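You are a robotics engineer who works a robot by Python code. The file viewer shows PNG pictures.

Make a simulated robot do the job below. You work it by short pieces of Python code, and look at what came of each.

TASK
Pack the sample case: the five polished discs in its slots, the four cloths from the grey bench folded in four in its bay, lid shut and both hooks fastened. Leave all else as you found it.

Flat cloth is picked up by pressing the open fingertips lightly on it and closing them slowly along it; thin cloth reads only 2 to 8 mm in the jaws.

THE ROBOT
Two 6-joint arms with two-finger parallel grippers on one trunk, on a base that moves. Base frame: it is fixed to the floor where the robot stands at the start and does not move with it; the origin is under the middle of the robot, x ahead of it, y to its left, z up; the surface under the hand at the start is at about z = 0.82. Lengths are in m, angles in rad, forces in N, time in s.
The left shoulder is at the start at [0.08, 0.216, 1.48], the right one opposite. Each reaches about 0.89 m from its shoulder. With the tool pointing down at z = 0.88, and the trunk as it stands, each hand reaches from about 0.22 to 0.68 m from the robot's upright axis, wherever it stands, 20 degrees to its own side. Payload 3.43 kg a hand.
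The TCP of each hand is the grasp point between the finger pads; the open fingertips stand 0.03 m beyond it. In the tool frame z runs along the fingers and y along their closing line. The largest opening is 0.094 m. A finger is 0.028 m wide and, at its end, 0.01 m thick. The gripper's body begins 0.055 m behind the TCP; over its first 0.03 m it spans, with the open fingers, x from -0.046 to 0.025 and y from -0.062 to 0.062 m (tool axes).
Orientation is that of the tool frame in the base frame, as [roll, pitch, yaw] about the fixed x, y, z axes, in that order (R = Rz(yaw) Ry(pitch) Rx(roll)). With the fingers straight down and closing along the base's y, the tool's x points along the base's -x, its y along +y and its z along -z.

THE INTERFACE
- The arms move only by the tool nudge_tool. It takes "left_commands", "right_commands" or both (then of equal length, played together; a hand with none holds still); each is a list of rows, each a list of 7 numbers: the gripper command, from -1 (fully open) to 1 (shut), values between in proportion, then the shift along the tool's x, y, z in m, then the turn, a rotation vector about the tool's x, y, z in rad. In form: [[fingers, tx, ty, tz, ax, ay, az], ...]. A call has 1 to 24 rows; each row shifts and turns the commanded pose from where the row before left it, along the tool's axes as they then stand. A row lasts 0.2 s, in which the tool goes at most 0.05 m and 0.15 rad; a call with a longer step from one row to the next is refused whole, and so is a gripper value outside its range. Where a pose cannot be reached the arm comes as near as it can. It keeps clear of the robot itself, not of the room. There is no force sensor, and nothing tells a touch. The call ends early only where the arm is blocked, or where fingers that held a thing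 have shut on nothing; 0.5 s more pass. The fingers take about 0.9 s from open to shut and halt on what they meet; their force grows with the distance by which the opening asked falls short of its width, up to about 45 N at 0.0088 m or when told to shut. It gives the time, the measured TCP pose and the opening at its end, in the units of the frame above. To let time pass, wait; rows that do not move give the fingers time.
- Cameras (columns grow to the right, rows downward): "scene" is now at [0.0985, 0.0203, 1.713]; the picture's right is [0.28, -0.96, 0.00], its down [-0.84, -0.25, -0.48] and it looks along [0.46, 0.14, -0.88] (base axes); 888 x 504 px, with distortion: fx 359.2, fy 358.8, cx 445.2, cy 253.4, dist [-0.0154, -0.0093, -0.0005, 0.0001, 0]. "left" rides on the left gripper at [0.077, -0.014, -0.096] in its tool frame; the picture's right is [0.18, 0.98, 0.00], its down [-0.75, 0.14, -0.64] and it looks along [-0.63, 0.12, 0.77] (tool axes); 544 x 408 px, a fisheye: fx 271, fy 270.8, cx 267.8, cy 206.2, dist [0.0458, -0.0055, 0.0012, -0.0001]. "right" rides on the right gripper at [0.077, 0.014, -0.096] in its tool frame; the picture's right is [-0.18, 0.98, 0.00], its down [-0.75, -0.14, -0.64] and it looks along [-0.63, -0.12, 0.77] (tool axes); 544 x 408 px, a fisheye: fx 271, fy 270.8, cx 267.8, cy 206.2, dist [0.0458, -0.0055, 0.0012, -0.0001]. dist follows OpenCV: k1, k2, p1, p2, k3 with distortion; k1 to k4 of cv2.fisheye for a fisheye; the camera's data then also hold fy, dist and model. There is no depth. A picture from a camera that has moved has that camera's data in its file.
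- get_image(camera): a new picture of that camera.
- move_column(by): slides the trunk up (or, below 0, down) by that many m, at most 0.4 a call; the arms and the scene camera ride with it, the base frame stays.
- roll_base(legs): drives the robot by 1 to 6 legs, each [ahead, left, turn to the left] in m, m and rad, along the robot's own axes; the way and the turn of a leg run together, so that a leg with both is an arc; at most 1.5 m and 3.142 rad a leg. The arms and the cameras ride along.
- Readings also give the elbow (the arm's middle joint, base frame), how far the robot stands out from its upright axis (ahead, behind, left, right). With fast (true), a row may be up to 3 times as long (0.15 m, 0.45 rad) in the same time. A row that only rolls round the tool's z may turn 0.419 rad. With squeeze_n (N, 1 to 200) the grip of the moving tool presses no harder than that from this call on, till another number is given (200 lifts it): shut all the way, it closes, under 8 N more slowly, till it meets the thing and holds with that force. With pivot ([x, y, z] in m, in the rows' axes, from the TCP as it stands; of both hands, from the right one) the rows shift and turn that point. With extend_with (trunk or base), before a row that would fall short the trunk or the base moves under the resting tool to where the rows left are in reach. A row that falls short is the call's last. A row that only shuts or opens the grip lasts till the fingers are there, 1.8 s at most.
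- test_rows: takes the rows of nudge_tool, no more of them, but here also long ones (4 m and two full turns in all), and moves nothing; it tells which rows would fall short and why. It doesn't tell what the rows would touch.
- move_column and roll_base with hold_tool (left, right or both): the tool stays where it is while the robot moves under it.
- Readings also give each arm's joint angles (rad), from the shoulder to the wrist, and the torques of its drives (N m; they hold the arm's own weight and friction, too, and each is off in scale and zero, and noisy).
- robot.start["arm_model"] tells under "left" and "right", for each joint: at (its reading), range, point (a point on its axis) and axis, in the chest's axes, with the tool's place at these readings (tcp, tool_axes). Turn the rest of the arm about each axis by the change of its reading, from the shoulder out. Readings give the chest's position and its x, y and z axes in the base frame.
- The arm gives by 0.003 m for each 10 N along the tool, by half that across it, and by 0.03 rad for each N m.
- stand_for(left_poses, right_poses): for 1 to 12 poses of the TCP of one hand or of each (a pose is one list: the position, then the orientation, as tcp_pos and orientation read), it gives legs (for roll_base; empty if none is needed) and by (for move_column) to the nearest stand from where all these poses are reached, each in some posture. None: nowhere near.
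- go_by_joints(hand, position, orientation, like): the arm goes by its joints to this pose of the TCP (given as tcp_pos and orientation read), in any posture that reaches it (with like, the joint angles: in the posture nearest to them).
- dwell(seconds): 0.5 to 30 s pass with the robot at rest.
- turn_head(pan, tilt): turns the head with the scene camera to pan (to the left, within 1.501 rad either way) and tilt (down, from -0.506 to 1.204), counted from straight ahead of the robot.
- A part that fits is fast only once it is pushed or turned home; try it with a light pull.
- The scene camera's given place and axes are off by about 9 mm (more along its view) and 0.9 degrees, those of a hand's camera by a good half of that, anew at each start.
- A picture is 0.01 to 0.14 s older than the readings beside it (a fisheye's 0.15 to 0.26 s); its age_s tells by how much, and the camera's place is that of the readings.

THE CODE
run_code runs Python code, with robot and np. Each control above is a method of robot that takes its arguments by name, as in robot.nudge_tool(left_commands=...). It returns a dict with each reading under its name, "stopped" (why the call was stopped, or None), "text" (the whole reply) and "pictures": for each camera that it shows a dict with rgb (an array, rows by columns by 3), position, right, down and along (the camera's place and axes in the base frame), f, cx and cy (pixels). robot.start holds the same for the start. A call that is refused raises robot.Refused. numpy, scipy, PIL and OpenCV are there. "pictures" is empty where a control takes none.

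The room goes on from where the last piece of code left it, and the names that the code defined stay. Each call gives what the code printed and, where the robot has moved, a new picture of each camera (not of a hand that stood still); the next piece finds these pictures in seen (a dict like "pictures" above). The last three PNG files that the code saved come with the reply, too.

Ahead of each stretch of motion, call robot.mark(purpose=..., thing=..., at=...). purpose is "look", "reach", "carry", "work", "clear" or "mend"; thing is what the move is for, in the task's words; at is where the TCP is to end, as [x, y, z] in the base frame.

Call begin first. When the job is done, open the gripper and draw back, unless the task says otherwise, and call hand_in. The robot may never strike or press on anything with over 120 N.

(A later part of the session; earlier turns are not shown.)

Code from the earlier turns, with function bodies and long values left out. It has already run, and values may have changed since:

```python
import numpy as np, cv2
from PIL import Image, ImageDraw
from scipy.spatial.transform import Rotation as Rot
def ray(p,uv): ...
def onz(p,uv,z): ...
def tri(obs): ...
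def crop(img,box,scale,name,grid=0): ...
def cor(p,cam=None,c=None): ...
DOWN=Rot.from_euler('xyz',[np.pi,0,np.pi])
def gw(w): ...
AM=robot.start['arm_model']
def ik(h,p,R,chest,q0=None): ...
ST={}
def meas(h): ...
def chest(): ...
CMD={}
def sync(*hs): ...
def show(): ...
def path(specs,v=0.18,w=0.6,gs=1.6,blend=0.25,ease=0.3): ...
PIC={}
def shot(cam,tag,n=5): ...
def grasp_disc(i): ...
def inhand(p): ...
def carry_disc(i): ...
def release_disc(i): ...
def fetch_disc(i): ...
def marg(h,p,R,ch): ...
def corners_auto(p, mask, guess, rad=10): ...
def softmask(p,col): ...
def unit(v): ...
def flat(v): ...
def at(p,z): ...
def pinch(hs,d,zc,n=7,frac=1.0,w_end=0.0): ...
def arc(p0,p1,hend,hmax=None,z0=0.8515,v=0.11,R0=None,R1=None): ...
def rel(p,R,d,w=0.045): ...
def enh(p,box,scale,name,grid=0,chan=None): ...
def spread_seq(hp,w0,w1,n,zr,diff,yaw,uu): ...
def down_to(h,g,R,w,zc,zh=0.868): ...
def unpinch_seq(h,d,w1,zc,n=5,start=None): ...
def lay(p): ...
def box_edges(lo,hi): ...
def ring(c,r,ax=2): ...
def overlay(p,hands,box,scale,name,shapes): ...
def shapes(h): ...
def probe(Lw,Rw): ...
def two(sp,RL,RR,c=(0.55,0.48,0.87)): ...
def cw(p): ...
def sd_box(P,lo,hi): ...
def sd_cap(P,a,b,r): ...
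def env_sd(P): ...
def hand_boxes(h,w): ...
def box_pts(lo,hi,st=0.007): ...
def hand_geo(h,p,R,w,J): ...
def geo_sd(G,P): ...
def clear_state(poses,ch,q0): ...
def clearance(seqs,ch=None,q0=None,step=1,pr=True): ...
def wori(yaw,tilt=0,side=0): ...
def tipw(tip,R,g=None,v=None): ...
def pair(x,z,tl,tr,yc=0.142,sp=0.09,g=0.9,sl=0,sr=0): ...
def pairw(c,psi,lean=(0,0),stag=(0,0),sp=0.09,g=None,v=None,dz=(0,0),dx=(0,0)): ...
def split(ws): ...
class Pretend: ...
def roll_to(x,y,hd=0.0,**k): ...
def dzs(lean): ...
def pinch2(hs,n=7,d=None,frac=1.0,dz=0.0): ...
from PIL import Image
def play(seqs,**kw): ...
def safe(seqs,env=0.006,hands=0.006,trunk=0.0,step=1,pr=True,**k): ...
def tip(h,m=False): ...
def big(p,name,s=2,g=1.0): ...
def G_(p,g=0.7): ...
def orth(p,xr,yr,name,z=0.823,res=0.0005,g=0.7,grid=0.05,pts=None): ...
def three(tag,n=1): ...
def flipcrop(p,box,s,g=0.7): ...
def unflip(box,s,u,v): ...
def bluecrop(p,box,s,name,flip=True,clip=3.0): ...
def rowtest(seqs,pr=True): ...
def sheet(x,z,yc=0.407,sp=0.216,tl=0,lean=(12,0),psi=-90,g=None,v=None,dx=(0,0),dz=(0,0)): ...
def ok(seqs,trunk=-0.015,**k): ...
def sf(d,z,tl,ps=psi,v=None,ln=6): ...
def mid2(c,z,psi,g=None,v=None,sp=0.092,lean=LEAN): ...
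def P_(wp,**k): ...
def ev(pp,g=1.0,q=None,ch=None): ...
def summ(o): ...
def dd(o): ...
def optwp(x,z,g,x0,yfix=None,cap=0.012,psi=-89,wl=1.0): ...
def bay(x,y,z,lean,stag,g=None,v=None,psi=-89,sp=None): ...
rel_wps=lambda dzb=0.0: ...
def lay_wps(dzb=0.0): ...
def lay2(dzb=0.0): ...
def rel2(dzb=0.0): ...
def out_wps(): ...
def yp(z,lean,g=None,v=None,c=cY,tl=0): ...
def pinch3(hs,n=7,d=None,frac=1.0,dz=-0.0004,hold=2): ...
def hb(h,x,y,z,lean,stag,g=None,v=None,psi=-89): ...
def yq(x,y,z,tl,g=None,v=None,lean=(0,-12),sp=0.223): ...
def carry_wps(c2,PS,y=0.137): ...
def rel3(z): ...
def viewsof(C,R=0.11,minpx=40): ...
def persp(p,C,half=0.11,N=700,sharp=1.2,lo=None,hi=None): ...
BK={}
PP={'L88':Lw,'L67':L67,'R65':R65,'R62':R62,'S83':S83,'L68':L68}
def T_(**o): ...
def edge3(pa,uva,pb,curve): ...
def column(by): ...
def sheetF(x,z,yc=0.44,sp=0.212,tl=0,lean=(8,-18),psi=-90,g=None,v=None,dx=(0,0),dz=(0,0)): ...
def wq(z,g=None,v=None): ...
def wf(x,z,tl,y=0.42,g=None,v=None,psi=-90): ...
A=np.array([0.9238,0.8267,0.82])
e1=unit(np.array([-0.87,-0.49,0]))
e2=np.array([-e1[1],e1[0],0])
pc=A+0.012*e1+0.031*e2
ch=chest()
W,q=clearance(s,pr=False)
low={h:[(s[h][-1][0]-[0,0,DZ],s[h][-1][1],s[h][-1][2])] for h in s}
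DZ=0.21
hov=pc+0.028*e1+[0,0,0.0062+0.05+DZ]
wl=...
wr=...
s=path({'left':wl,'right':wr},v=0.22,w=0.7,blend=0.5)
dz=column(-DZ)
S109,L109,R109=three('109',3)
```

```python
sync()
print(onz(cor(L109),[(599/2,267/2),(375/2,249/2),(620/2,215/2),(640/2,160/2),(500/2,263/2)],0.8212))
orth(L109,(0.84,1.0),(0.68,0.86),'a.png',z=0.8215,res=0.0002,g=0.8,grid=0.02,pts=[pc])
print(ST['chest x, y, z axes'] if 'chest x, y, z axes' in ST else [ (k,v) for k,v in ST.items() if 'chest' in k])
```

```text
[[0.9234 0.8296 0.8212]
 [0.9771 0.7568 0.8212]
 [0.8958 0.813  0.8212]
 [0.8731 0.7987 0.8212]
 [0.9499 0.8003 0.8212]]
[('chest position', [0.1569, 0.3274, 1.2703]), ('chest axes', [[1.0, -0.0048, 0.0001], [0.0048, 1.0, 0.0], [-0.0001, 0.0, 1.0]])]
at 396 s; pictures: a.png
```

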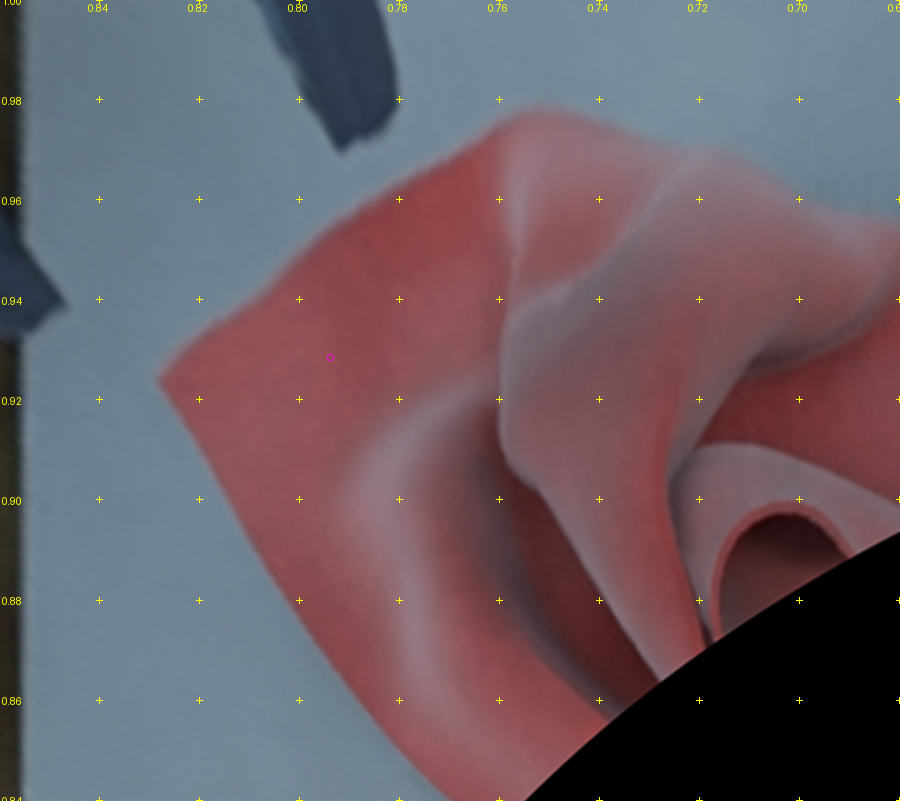

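```python
A=np.array([0.9236,0.8282,0.0]); PSI=32
e1=-np.array([np.cos(np.radians(PSI)),np.sin(np.radians(PSI)),0]); e2=np.array([-e1[1],e1[0],0])
pc=A+0.010*e1+0.030*e2; zt=0.8197+0.0065; print(pc)
s=path({'left':[hb('left',pc[0]+0.003*e1[0],pc[1]+0.003*e1[1],zt+0.008,30,0,psi=PSI)]},v=0.08,blend=0.3)
assert ok(s)
play(s); show()
err=meas('left')[0]-CMD['left'][0]; print(err)
if np.abs(err).max()>0.0008:
    CMD['left']=(meas('left')[0],CMD['left'][1])
s=path({'left':[hb('left',pc[0],pc[1],zt,30,0,psi=PSI)]},v=0.03,blend=0.15)
assert 'every row is in reach' in rowtest(s)
play(s); show()
L110=shot('left','L110',1)
pinch3(['left'],6,e2,hold=1); show()
L111=shot('left','L111',1)
Image.fromarray(np.hstack([np.array(flipcrop(L110,(130,0,420,230),3)),np.array(flipcrop(L111,(130,0,420,230),3))])).save('a.png')
```

```text
[0.931  0.7975 0.    ]
n=5 left:joint 0.671 J3@4; left:env 0.044 tipA-tray@4; left:table 0.028 finA@4; right:joint 0.228 J3@0; right:env 0.063 plug-front@0; right:trunk 0.042 fore@0; hands 0.211 r.tipB-l.upper@0
left tcp [0.916  0.7884 0.8595] err mm [ 0.2  0.5 -0.7] rot [-0.001 -0.001 -0.001] w 0.0354 q [0.319, 0.878, 0.0, 0.716, -0.134, -1.086, 0.276] tq [0.44, 23.5, 0.19, 8.22, -0.08, 0.53, -0.09]
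right tcp [0.5865 0.3239 1.001 ] err mm [ 0.2  0.1 -0.6] rot [0.    0.001 0.002] w 0.0594 q [-0.145, -0.108, 0.0, 2.337, 0.935, -1.372, 2.4] tq [-0.61, 6.74, 0.86, 5.26, 0.85, 0.79, 0.06]
clock 397.5 base [0.1554, 0.3319, -0.003] chest [0.1573, 0.3276, 1.2702] stopped None
[ 0.0002  0.0005 -0.0007]
left tcp [0.918  0.7894 0.8548] err mm [-0.3 -0.1  2.6] rot [ 0.002 -0.003  0.   ] w 0.0354 q [0.319, 0.899, 0.0, 0.654, -0.14, -1.045, 0.283] tq [0.14, 21.18, 0.07, 5.92, -0.02, 0.46, 0.02]
right tcp [0.5857 0.3234 1.0013] err mm [-0.6 -0.4 -0.3] rot [-0.     0.     0.002] w 0.0594 q [-0.143, -0.108, 0.0, 2.337, 0.935, -1.372, 2.398] tq [-0.59, 6.39, 0.44, 5.23, 0.8, 0.84, 0.04]
clock 398.4 base [0.1554, 0.3319, -0.003] chest [0.1562, 0.3269, 1.2703] stopped None
left tcp [0.928  0.7757 0.8546] err mm [1.  0.2 2.7] rot [ 0.003 -0.005  0.003] w 0.0022 q [0.293, 0.935, 0.0, 0.583, -0.161, -1.011, 0.323] tq [0.63, 20.17, 0.09, 5.25, -0.01, 0.26, -0.06]
right tcp [0.5862 0.3238 1.0013] err mm [-0.1  0.  -0.3] rot [-0.     0.     0.002] w 0.0594 q [-0.147, -0.106, 0.0, 2.335, 0.934, -1.37, 2.4] tq [-0.65, 6.88, 0.83, 5.58, 0.83, 0.79, 0.12]
clock 400.4 base [0.1554, 0.3318, -0.003] chest [0.1562, 0.3268, 1.2702] stopped None
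at 400 s; pictures: scene, left, a.png
```

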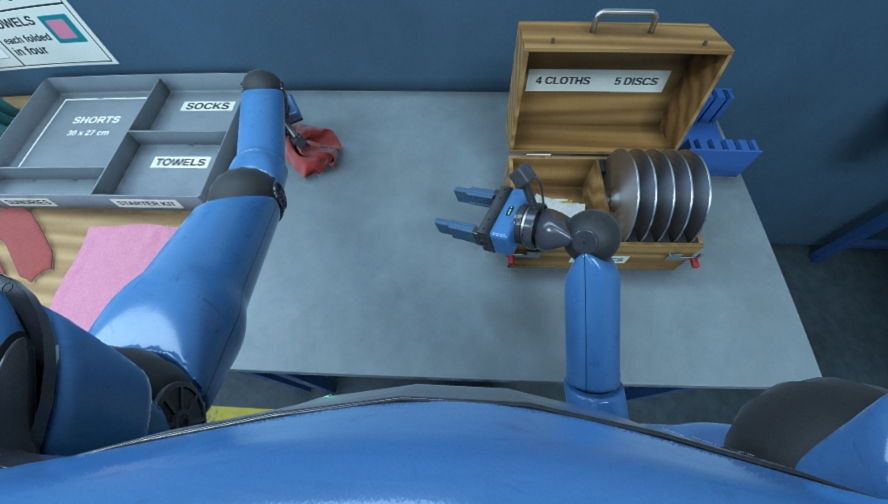

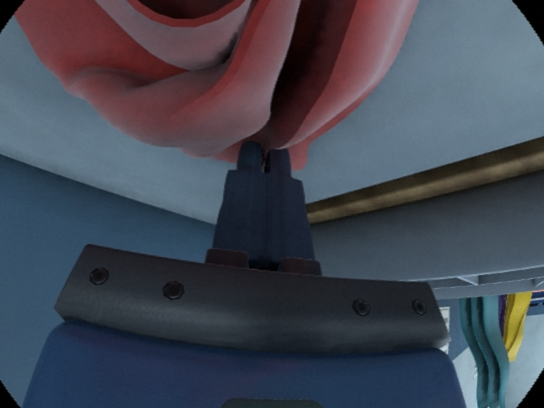

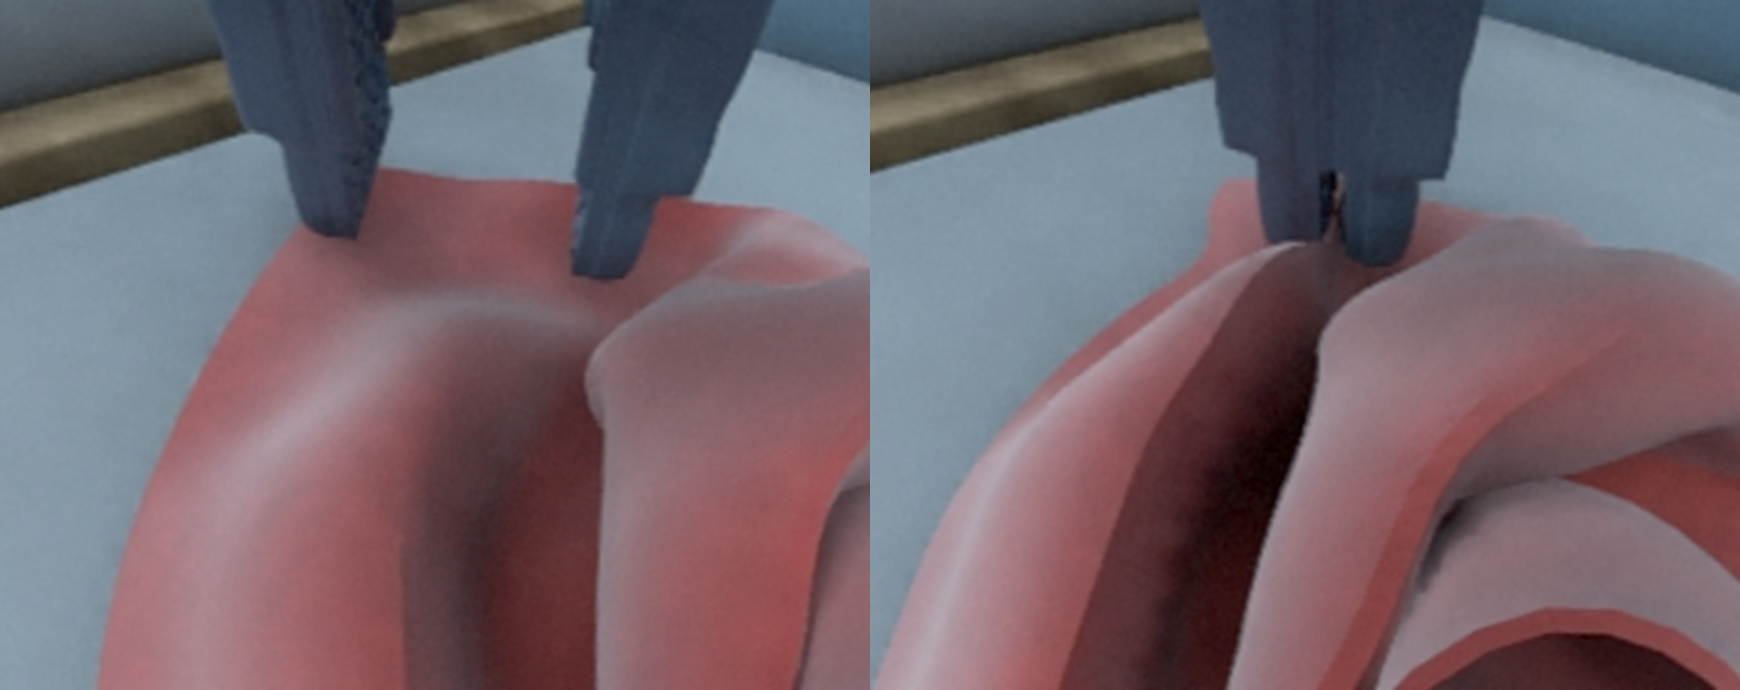

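```python
t0=tip('left'); print(t0)
wl=[hb('left',t0[0]-0.012,t0[1]-0.012,0.865,32,0,psi=PSI,v=0.07),hb('left',0.875,0.71,1.0,45,0,psi=24,v=0.16),hb('left',0.80,0.63,1.16,62,0,psi=14,v=0.17),hb('left',0.745,0.585,1.21,72,0,psi=8,v=0.1)]
s=path({'left':wl},v=0.16,w=0.6,blend=0.5)
assert ok(s,env=0.004) or True
W,q=clearance(s,pr=False); print(q)
```

```text
[0.9398 0.7835 0.8259]
n=21 left:joint 0.065 J3@20; left:env 0.061 body-tray@0; left:table 0.022 finA@0; right:joint 0.230 J3@0; right:env 0.063 plug-front@0; right:trunk 0.043 fore@0; hands 0.162 r.tipB-l.upper@20
{'left': array([ 0.0437,  0.5113,  0.    ,  2.5005, -0.0958, -1.7559,  0.013 ]), 'right': array([-0.1439, -0.1067,  0.    ,  2.3354,  0.9335, -1.3695,  2.4009])}
at 400 s; pictures: scene
```

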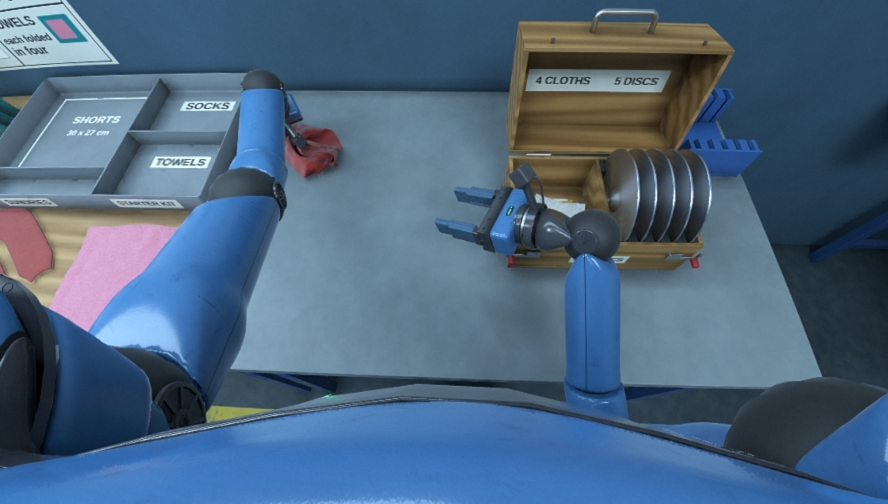

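```python
wl=[hb('left',t0[0]-0.012,t0[1]-0.012,0.865,32,0,psi=PSI,v=0.07),hb('left',0.875,0.71,1.0,45,0,psi=24,v=0.16),hb('left',0.805,0.63,1.15,58,0,psi=14,v=0.17),hb('left',0.76,0.59,1.19,64,0,psi=10,v=0.08)]
s=path({'left':wl},v=0.16,w=0.6,blend=0.6)
assert ok(s,env=0.004)
robot.mark(purpose='work',thing='red cloth',at=[float(a) for a in wl[-1][0]])
play(s); show()
S112,L112,R112=three('112',3)
Cc=np.array([0.76,0.59,1.02])
ims=[]
for k in ['S112','R112','L112']:
    im,bk=persp(PIC[k],Cc,0.2,600); BK[k]=bk; PP[k]=PIC[k]
    I=Image.fromarray(im); ImageDraw.Draw(I).text((5,5),k,fill=(255,255,0)); ims.append(np.array(I))
Image.fromarray(np.hstack(ims)).save('b.png')
```

```text
n=21 left:joint 0.145 J5@20; left:env 0.061 body-tray@0; left:table 0.022 finA@0; right:joint 0.230 J3@0; right:env 0.063 plug-front@0; right:trunk 0.043 fore@0; hands 0.151 r.tipB-l.upper@20
left tcp [0.7344 0.5844 1.2016] err mm [ 1.  -0.9 -1.6] rot [0.003 0.008 0.006] w 0.0022 q [0.031, 0.572, 0.0, 2.407, -0.145, -1.869, 0.021] tq [0.51, 15.62, 0.14, 3.36, 0.04, 1.17, -0.06]
right tcp [0.587  0.3243 1.0009] err mm [ 0.7  0.5 -0.7] rot [0.    0.001 0.002] w 0.0594 q [-0.145, -0.106, 0.0, 2.335, 0.934, -1.37, 2.4] tq [-0.34, 6.58, 0.95, 5.32, 0.89, 0.84, 0.09]
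clock 405.1 base [0.1554, 0.3319, -0.003] chest [0.1573, 0.3274, 1.2702] stopped None
at 411 s; pictures: scene, left, b.png
```

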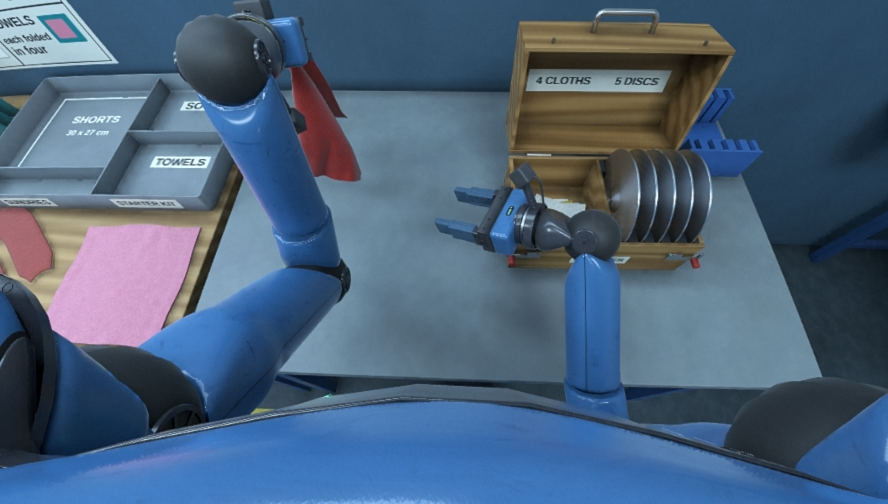

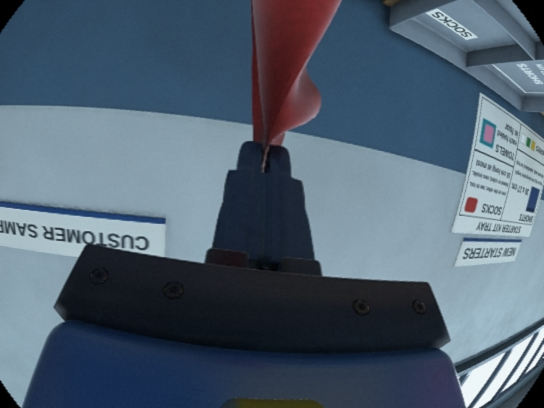

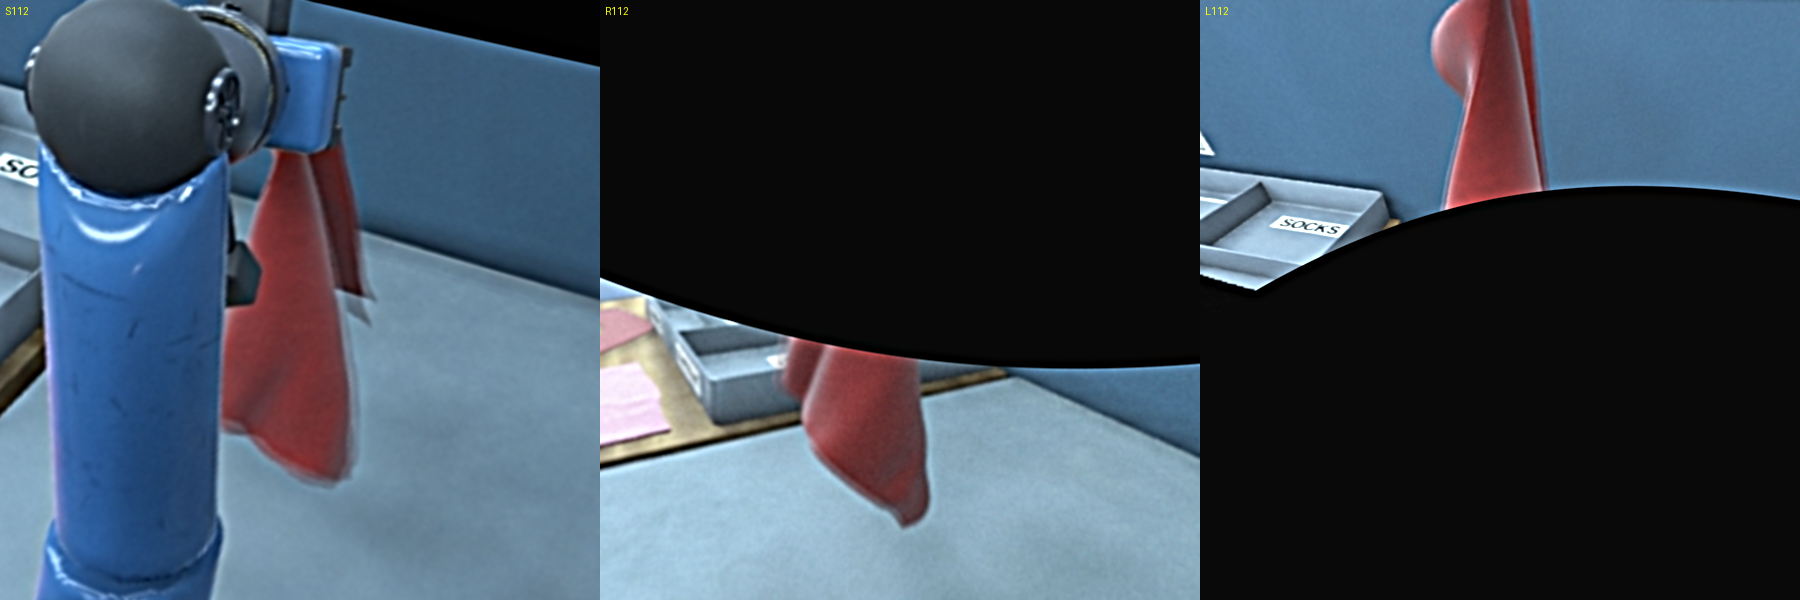

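```python
def views(keys,Cc,half,N=700,name='b.png'):
    ims=[]
    for k in keys:
        im,bk=persp(PIC[k],np.array(Cc),half,N); BK[k]=bk; PP[k]=PIC[k]
        I=Image.fromarray(im); ImageDraw.Draw(I).text((5,5),k,fill=(255,255,0)); ims.append(np.array(I))
    Image.fromarray(np.hstack(ims)).save(name)
S113=shot('scene','S113',1); R113=shot('right','R113',1); S114=shot('scene','S114',1)
views(['S113','R113','S114'],[0.77,0.58,1.0],0.16,600)
big(R113,'a.png',2,0.8)
```

```text
at 411 s; pictures: b.png, a.png
```

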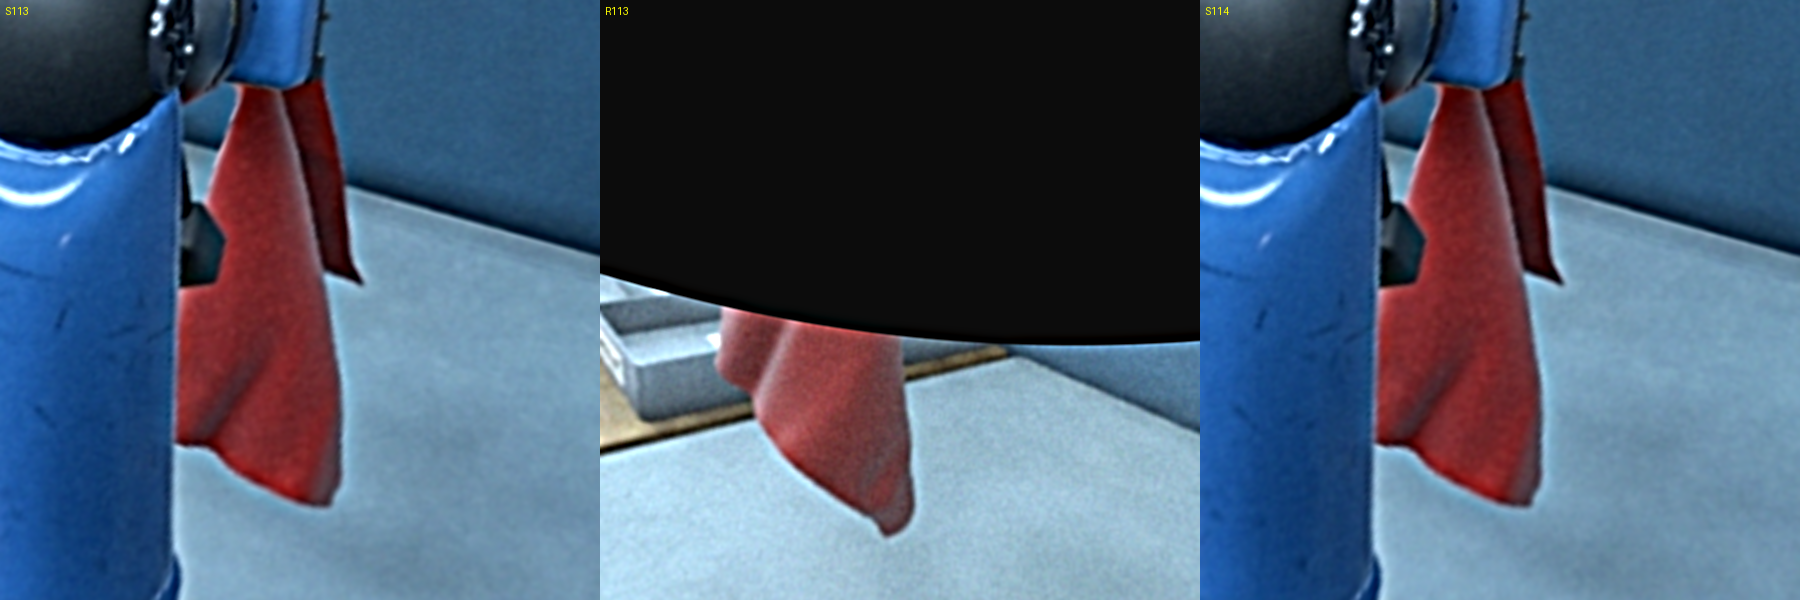

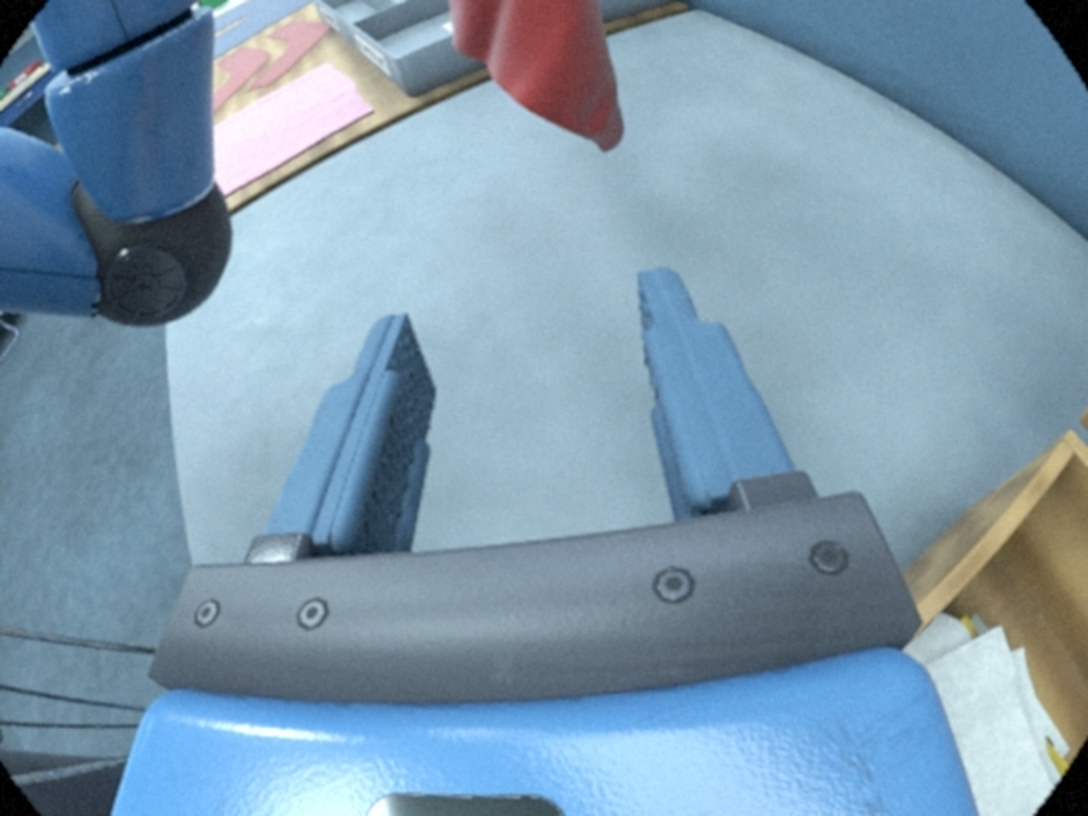

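```python
tA=tip('left',True); print(tA)
q=cor(S113); uvC=BK['S113'](363,286); d=ray(q,uvC)[0]; o=q['position']; print(o,d)
for t in np.arange(0.62,0.82,0.02):
    P=o+t*d; print(round(t,2),np.round(P,3),round(np.linalg.norm(P-tA),3))
print('D',T_(S113=(325,506),R113=(888-600,538)))
print('fold',T_(S113=(210,446),R113=(757-600,412)))
```

```text
[0.7608 0.5893 1.1883]
[0.251  0.3305 1.4967] [ 0.7067  0.2902 -0.6453]
0.62 [0.689 0.51  1.097] 0.141
0.64 [0.703 0.516 1.084] 0.14
0.66 [0.717 0.522 1.071] 0.142
0.68 [0.732 0.528 1.058] 0.147
0.7 [0.746 0.534 1.045] 0.154
0.72 [0.76  0.54  1.032] 0.164
0.74 [0.774 0.545 1.019] 0.175
0.76 [0.788 0.551 1.006] 0.188
0.78 [0.802 0.557 0.993] 0.202
0.8 [0.816 0.563 0.98 ] 0.217
D (array([0.7432, 0.5503, 0.879 ]), np.float64(1.1))
fold (array([0.695 , 0.5969, 0.9477]), np.float64(1.3))
at 411 s; pictures: none, as the robot has not moved
```

```python
def hz(h,tp,head,down=0,roll=0,g=None,v=None):
    R=Rot.from_euler('z',head-180,degrees=True)*Rot.from_euler('y',90-down,degrees=True)*DOWN*Rot.from_euler('z',roll,degrees=True)
    return tipw(tp,R,g,v)
wr=[hz('right',(0.755,0.46,1.005),64,-2,g=gw(0.06))]
s=path({'right':wr},v=0.16,w=0.6,blend=0.5)
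assert ok(s)
W,q=clearance(s,pr=False); print(q)
robot.mark(purpose='reach',thing='second corner of the red cloth',at=[0.80,0.545,1.01])
play(s); show()
S115=shot('scene','S115',3); R115=shot('right','R115',3)
views(['S115','R115'],[0.79,0.57,0.99],0.11,800)
```

```text
n=9 left:joint 0.142 J5@0; left:env 0.275 upper-hookL@0; right:joint 0.246 J3@0; right:env 0.014 fore-front@8; right:trunk 0.044 fore@0; hands 0.150 r.tipB-l.upper@1
{'left': array([ 0.0364,  0.5709,  0.    ,  2.4092, -0.1325, -1.8647,  0.0236]), 'right': array([-0.3222,  0.2502,  0.    ,  1.6517,  1.3058, -0.8348,  1.9907])}
left tcp [0.7344 0.5849 1.2019] err mm [ 1.  -0.4 -1.3] rot [0.003 0.003 0.001] w 0.0022 q [0.037, 0.569, 0.0, 2.409, -0.136, -1.864, 0.021] tq [0.2, 15.93, 0.23, 3.48, 0.02, 1.19, -0.08]
right tcp [0.7422 0.4344 1.0027] err mm [ 0.3  1.3 -1.3] rot [0.001 0.002 0.002] w 0.0594 q [-0.326, 0.253, 0.0, 1.646, 1.309, -0.834, 1.988] tq [-0.53, 13.86, 1.32, 6.37, 0.9, 0.48, 0.16]
clock 413.4 base [0.1554, 0.3319, -0.003] chest [0.1574, 0.3276, 1.2702] stopped None
at 415 s; pictures: scene, right, b.png
```

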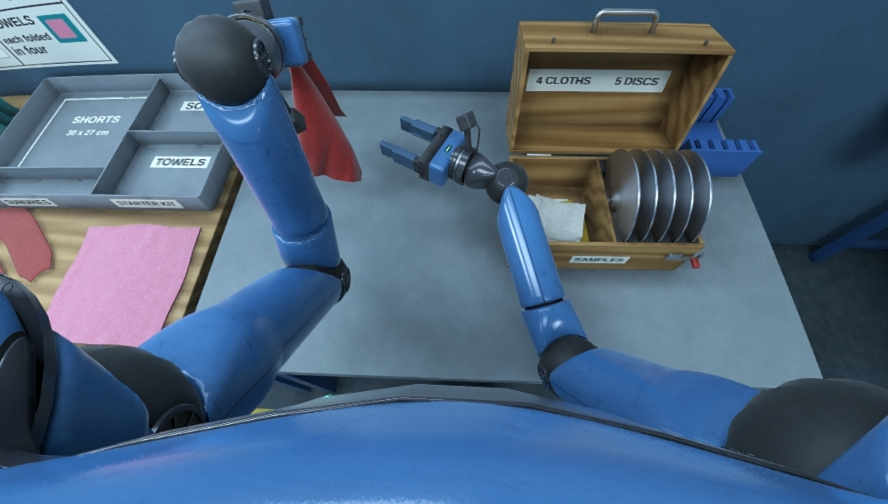

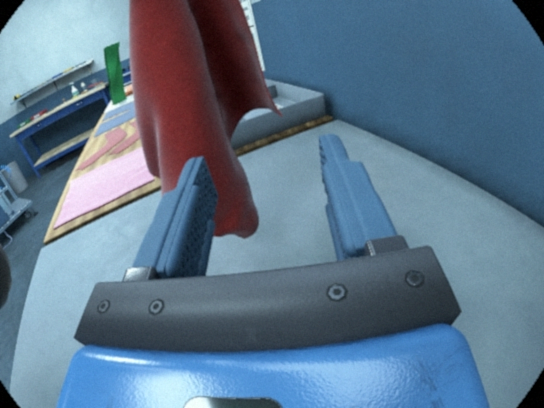

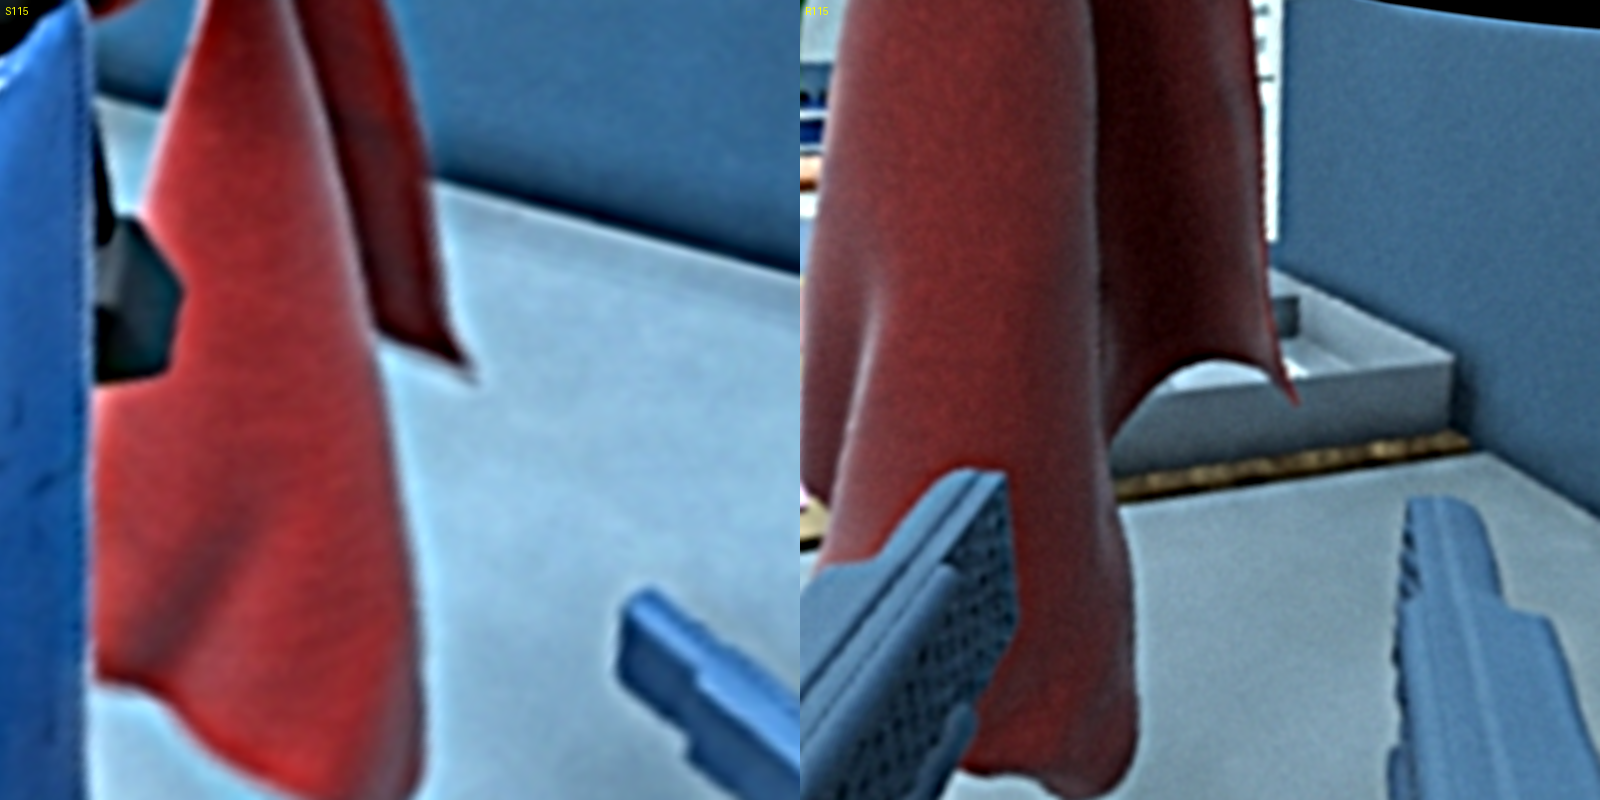

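```python
print('C',T_(S115=(478,383),R115=(498,405)))
def curve_match(ka,pa,kb,pb):
    pb=np.array(pb,float); t=np.linspace(0,len(pb)-1,200); B=np.c_[np.interp(t,range(len(pb)),pb[:,0]),np.interp(t,range(len(pb)),pb[:,1])]
    out=[]
    for a in pa:
        best=None
        for b in B:
            X,e=tri([(cor(PP[ka]),BK[ka](*a)),(cor(PP[kb]),BK[kb](*b))])
            ra=ray(cor(PP[ka]),BK[ka](*a))[0]; v=X-cor(PP[ka])['position']; dd=np.linalg.norm(np.cross(v,ra))
            if best is None or dd<best[0]: best=(dd,X,b)
        print(a,np.round(best[1],4),np.round(best[2]),round(best[0]*1000,1)); out.append(best[1])
    return np.array(out)
E=curve_match('S115',[(448,330),(440,270),(432,190),(412,100),(385,10)],'R115',[(498,405),(480,360),(470,320),(465,240),(458,120),(448,0)])
print('hem')
Hm=curve_match('S115',[(450,362),(420,348),(395,340),(377,330)],'R115',[(498,405),(470,372),(445,362),(415,359),(380,368),(345,395),(312,440)])
print(cor(R115)['position'])
```

```text
C (array([0.8104, 0.5542, 0.9891]), np.float64(2.8))
(448, 330) [0.8118 0.5649 1.0001] [481. 362.] 0.0
(440, 270) [0.8076 0.5658 1.0239] [467. 277.] 0.1
(432, 190) [0.8057 0.5676 1.0516] [461. 169.] 0.0
(412, 100) [0.8051 0.5732 1.0793] [453.  54.] 0.0
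(385, 10) [0.8115 0.5859 1.0956] [448.   0.] 3.9
hem
(450, 362) [0.7945 0.557  1.0045] [432. 361.] 0.0
(420, 348) [0.8013 0.5688 1.0002] [440. 361.] 0.0
(395, 340) [0.8051 0.5781 0.9971] [441. 362.] 0.0
(377, 330) [0.8316 0.5957 0.9751] [498. 405.] 0.0
[0.7141 0.3411 1.0739]
at 415 s; pictures: none, as the robot has not moved
```

```python
HD=72; u=np.array([np.cos(np.radians(HD)),np.sin(np.radians(HD)),0])
G0=np.array([0.8115,0.584,1.006])
wr=[hz('right',G0-0.075*u+[0,0,0.012],HD-2,7,g=gw(0.04)),hz('right',G0-0.04*u+[0,0,0.007],HD,10,g=gw(0.032),v=0.07)]
s=path({'right':wr},v=0.12,w=0.6,blend=0.4)
assert ok(s)
s2=path({'right':wr+[hz('right',G0,HD,10)]},v=0.12,w=0.6,blend=0.4); assert ok(s2)
play(s); show()
S116=shot('scene','S116',3); R116=shot('right','R116',3)
views(['S116','R116'],[0.81,0.565,1.0],0.06,800)
```

```text
n=8 left:joint 0.142 J5@0; left:env 0.275 upper-hookL@0; right:joint 0.872 J6@4; right:env 0.016 fore-front@0; hands 0.133 l.finB-r.cam@7
n=9 left:joint 0.142 J5@0; left:env 0.275 upper-hookL@0; right:joint 0.873 J6@4; right:env 0.016 fore-front@0; hands 0.106 r.cam-l.tipB@8
left tcp [0.7344 0.5848 1.2019] err mm [ 1.  -0.5 -1.3] rot [0.003 0.003 0.001] w 0.0022 q [0.037, 0.569, 0.0, 2.409, -0.136, -1.864, 0.021] tq [0.27, 15.64, 0.15, 3.6, -0.01, 1.2, -0.05]
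right tcp [0.7897 0.5187 1.0171] err mm [-0.3  0.8 -1.1] rot [-0.     0.003 -0.   ] w 0.0313 q [-0.419, 0.56, 0.0, 1.347, 1.093, -0.976, 2.128] tq [-0.18, 18.78, 0.7, 6.39, 0.88, 0.59, 0.17]
clock 417.4 base [0.1554, 0.3319, -0.003] chest [0.1573, 0.3275, 1.2702] stopped None
at 418 s; pictures: scene, right, b.png
```

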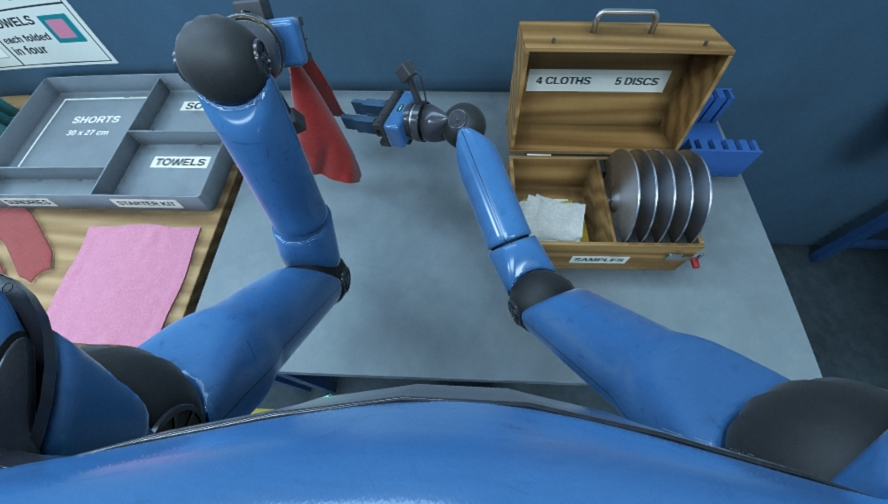

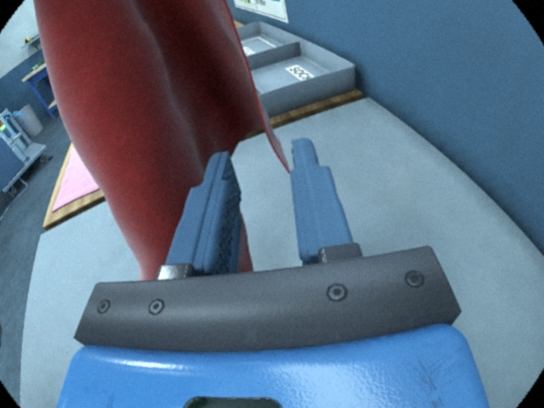

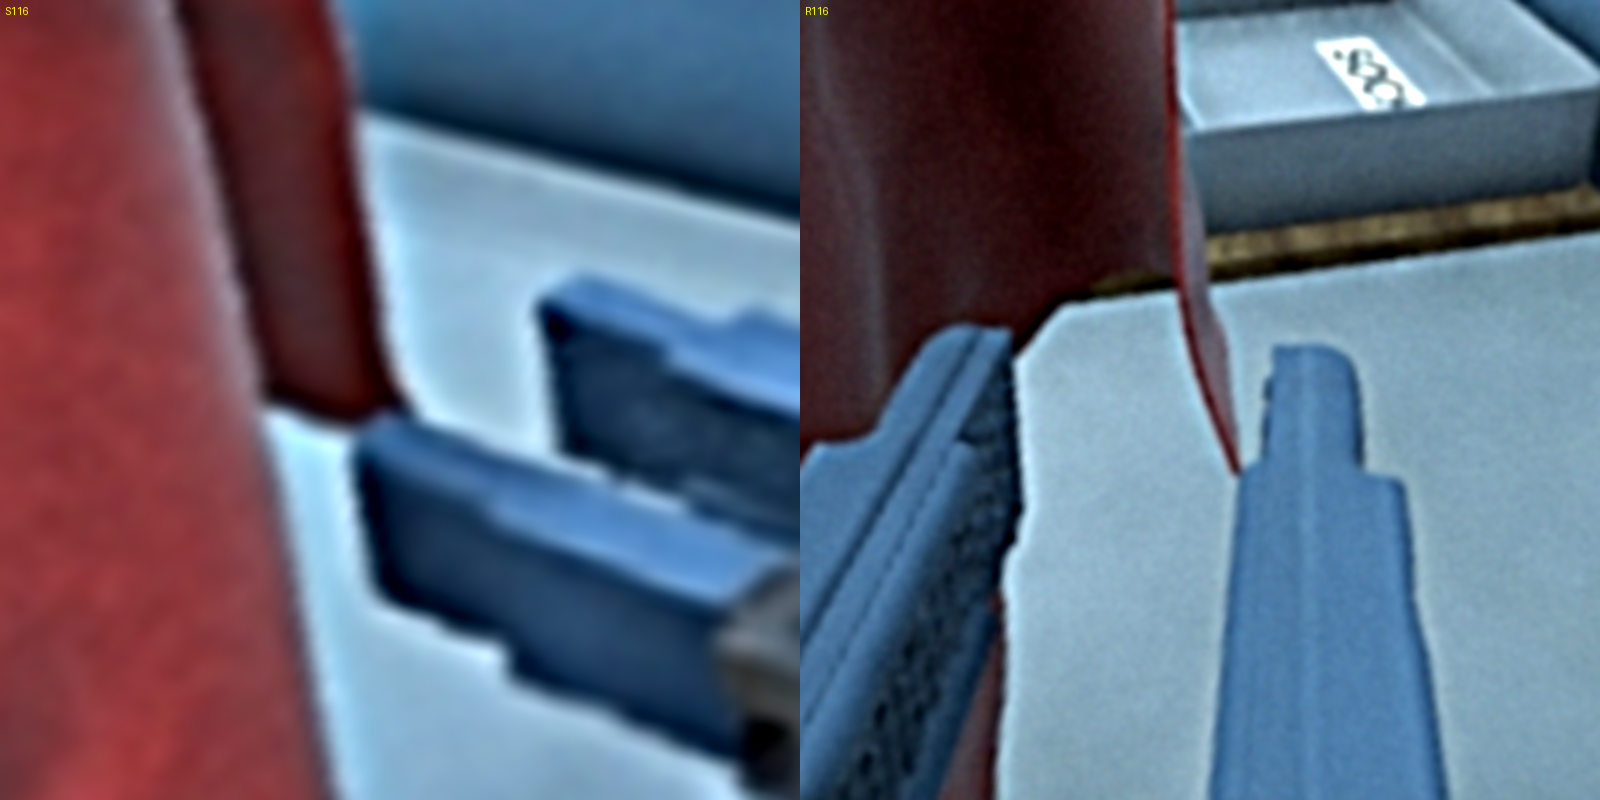

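```python
p,R=meas('right')
tl=lambda X: np.round(R.inv().apply(np.array(X)-p),4)
X=T_(R115=(498,405),R116=(440,476)); print(X,tl(X[0]))
X=T_(R115=(498,405),R116=(440,476),S115=(478,383)); print(X,tl(X[0]))
E=curve_match('S116',[(408,405),(385,345),(372,260),(360,150),(350,60)],'R116',[(440,476),(410,415),(385,340),(374,260),(370,130),(365,0)])
for e in E: print(tl(e))
print('tips',T_(S116=(540,303),R116=(474,347)), p+R.apply([0.014,0.0157,0.03]))
print('hem',)
Hm=curve_match('S115',[(450,362),(420,348),(395,340),(377,330)],'R116',[(440,476),(432,400),(427,340),(408,290),(375,275),(320,280),(260,305)])
for e in Hm: print(tl(e))
```

```text
(array([0.8145, 0.5583, 0.9895]), np.float64(0.3)) [-0.0192  0.0114  0.0495]
(array([0.8129, 0.5564, 0.9885]), np.float64(3.8)) [-0.0206  0.0105  0.0474]
(408, 405) [0.8112 0.5641 0.9983] [409. 411.] 0.0
(385, 345) [0.8081 0.5665 1.0115] [384. 333.] 0.0
(372, 260) [0.8071 0.5681 1.0276] [373. 232.] 0.0
(360, 150) [0.8072 0.57   1.047 ] [369.  91.] 0.1
(350, 60) [0.8083 0.5721 1.0594] [365.   0.] 1.9
[-0.0098  0.0065  0.0524]
[0.0034 0.0027 0.0514]
[0.0195 0.0012 0.0497]
[0.0389 0.0007 0.0481]
[0.0516 0.0011 0.0482]
tips (array([0.8143, 0.5447, 1.0227]), np.float64(1.9)) [0.8145 0.5443 1.0256]
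hem
(450, 362) [0.8168 0.5663 0.9842] [439. 465.] 0.1
(420, 348) [0.8187 0.5764 0.9846] [434. 421.] 0.0
(395, 340) [0.8204 0.5849 0.9834] [431. 393.] 0.1
(377, 330) [0.8216 0.5911 0.9841] [429. 368.] 0.0
[-0.023   0.0112  0.0585]
[-0.0209  0.0098  0.0685]
[-0.0205  0.0088  0.0773]
[-0.0187  0.0081  0.0833]
at 418 s; pictures: none, as the robot has not moved
```

```python
p,R=CMD['right']
p1=p+R.apply([-0.001,0.006,0.015]); p2=p+R.apply([-0.001,0.0065,0.041])
s=path({'right':[(p1,R,gw(0.032),0.06),(p2,R,gw(0.026),0.06)]},v=0.06,blend=0.3)
s['right']+= [(p2,R,gw(w)) for w in (0.02,0.013,0.006)]+[(p2+[0,0,0.0001],R,1.0),(p2+[0,0,0.0002],R,1.0)]
assert ok(s)
play(s); show()
S117=shot('scene','S117',1); R117=shot('right','R117',1)
views(['S117','R117'],[0.81,0.575,1.0],0.07,800)
```

```text
n=11 left:joint 0.142 J5@0; left:env 0.275 upper-hookL@0; right:joint 0.885 J6@0; right:env 0.052 fore-front@0; hands 0.109 r.cam-l.tipB@10
left tcp [0.7345 0.5848 1.2019] err mm [ 1.1 -0.5 -1.3] rot [0.003 0.003 0.001] w 0.0022 q [0.037, 0.569, 0.0, 2.409, -0.136, -1.864, 0.021] tq [0.12, 15.65, 0.26, 3.65, 0.0, 1.19, -0.07]
right tcp [0.8088 0.5548 1.0089] err mm [ 0.2  0.7 -1.4] rot [ 0.001  0.004 -0.   ] w 0.006 q [-0.463, 0.66, 0.0, 1.147, 1.136, -0.894, 2.037] tq [-0.46, 20.75, 0.74, 5.84, 0.93, 0.43, 0.11]
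clock 425.2 base [0.1554, 0.3319, -0.003] chest [0.1574, 0.3276, 1.2702] stopped None
at 425 s; pictures: scene, right, b.png
```

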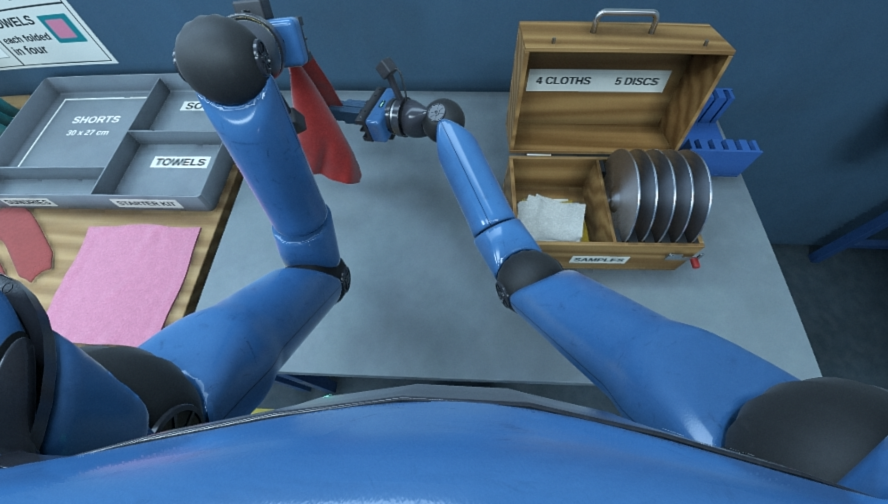

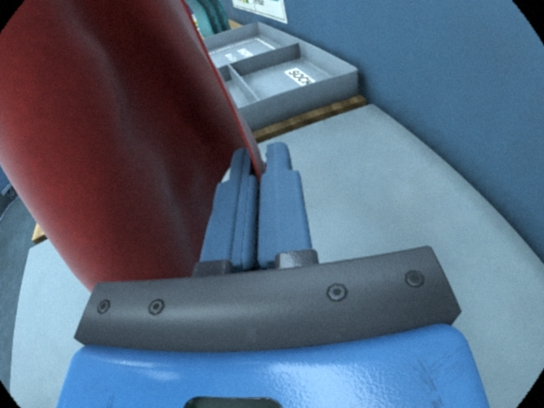

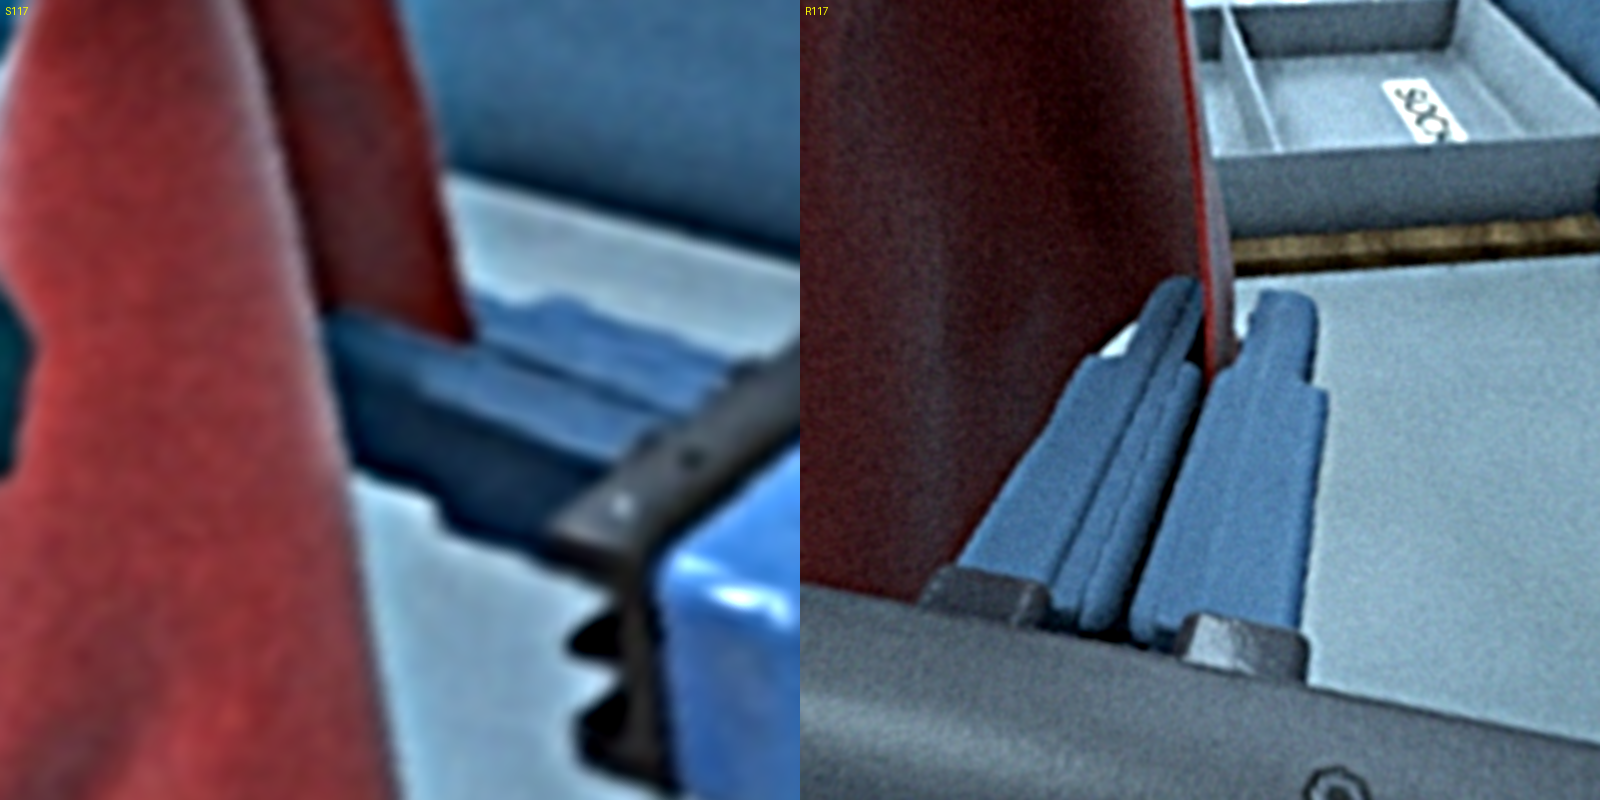

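```python
r=robot.get_image(camera='right'); print(r['text'][:1500])
print(s['right'][-6:][0][2],[a[2] for a in s['right']])
big(r['pictures']['right'],'a.png',2,0.8)
crop(G_(r['pictures']['right'],0.7),(200,110,330,280),6,'b.png')
```

```text
taken
0.44680851063829785 [0.3191489361702127, 0.32170002579786333, 0.3460791048413124, 0.39249576828813304, 0.4323251126782539, 0.44680851063829785, 0.574468085106383, 0.7234042553191489, 0.8723404255319149, 1.0, 1.0]
at 425 s; pictures: a.png, b.png
```

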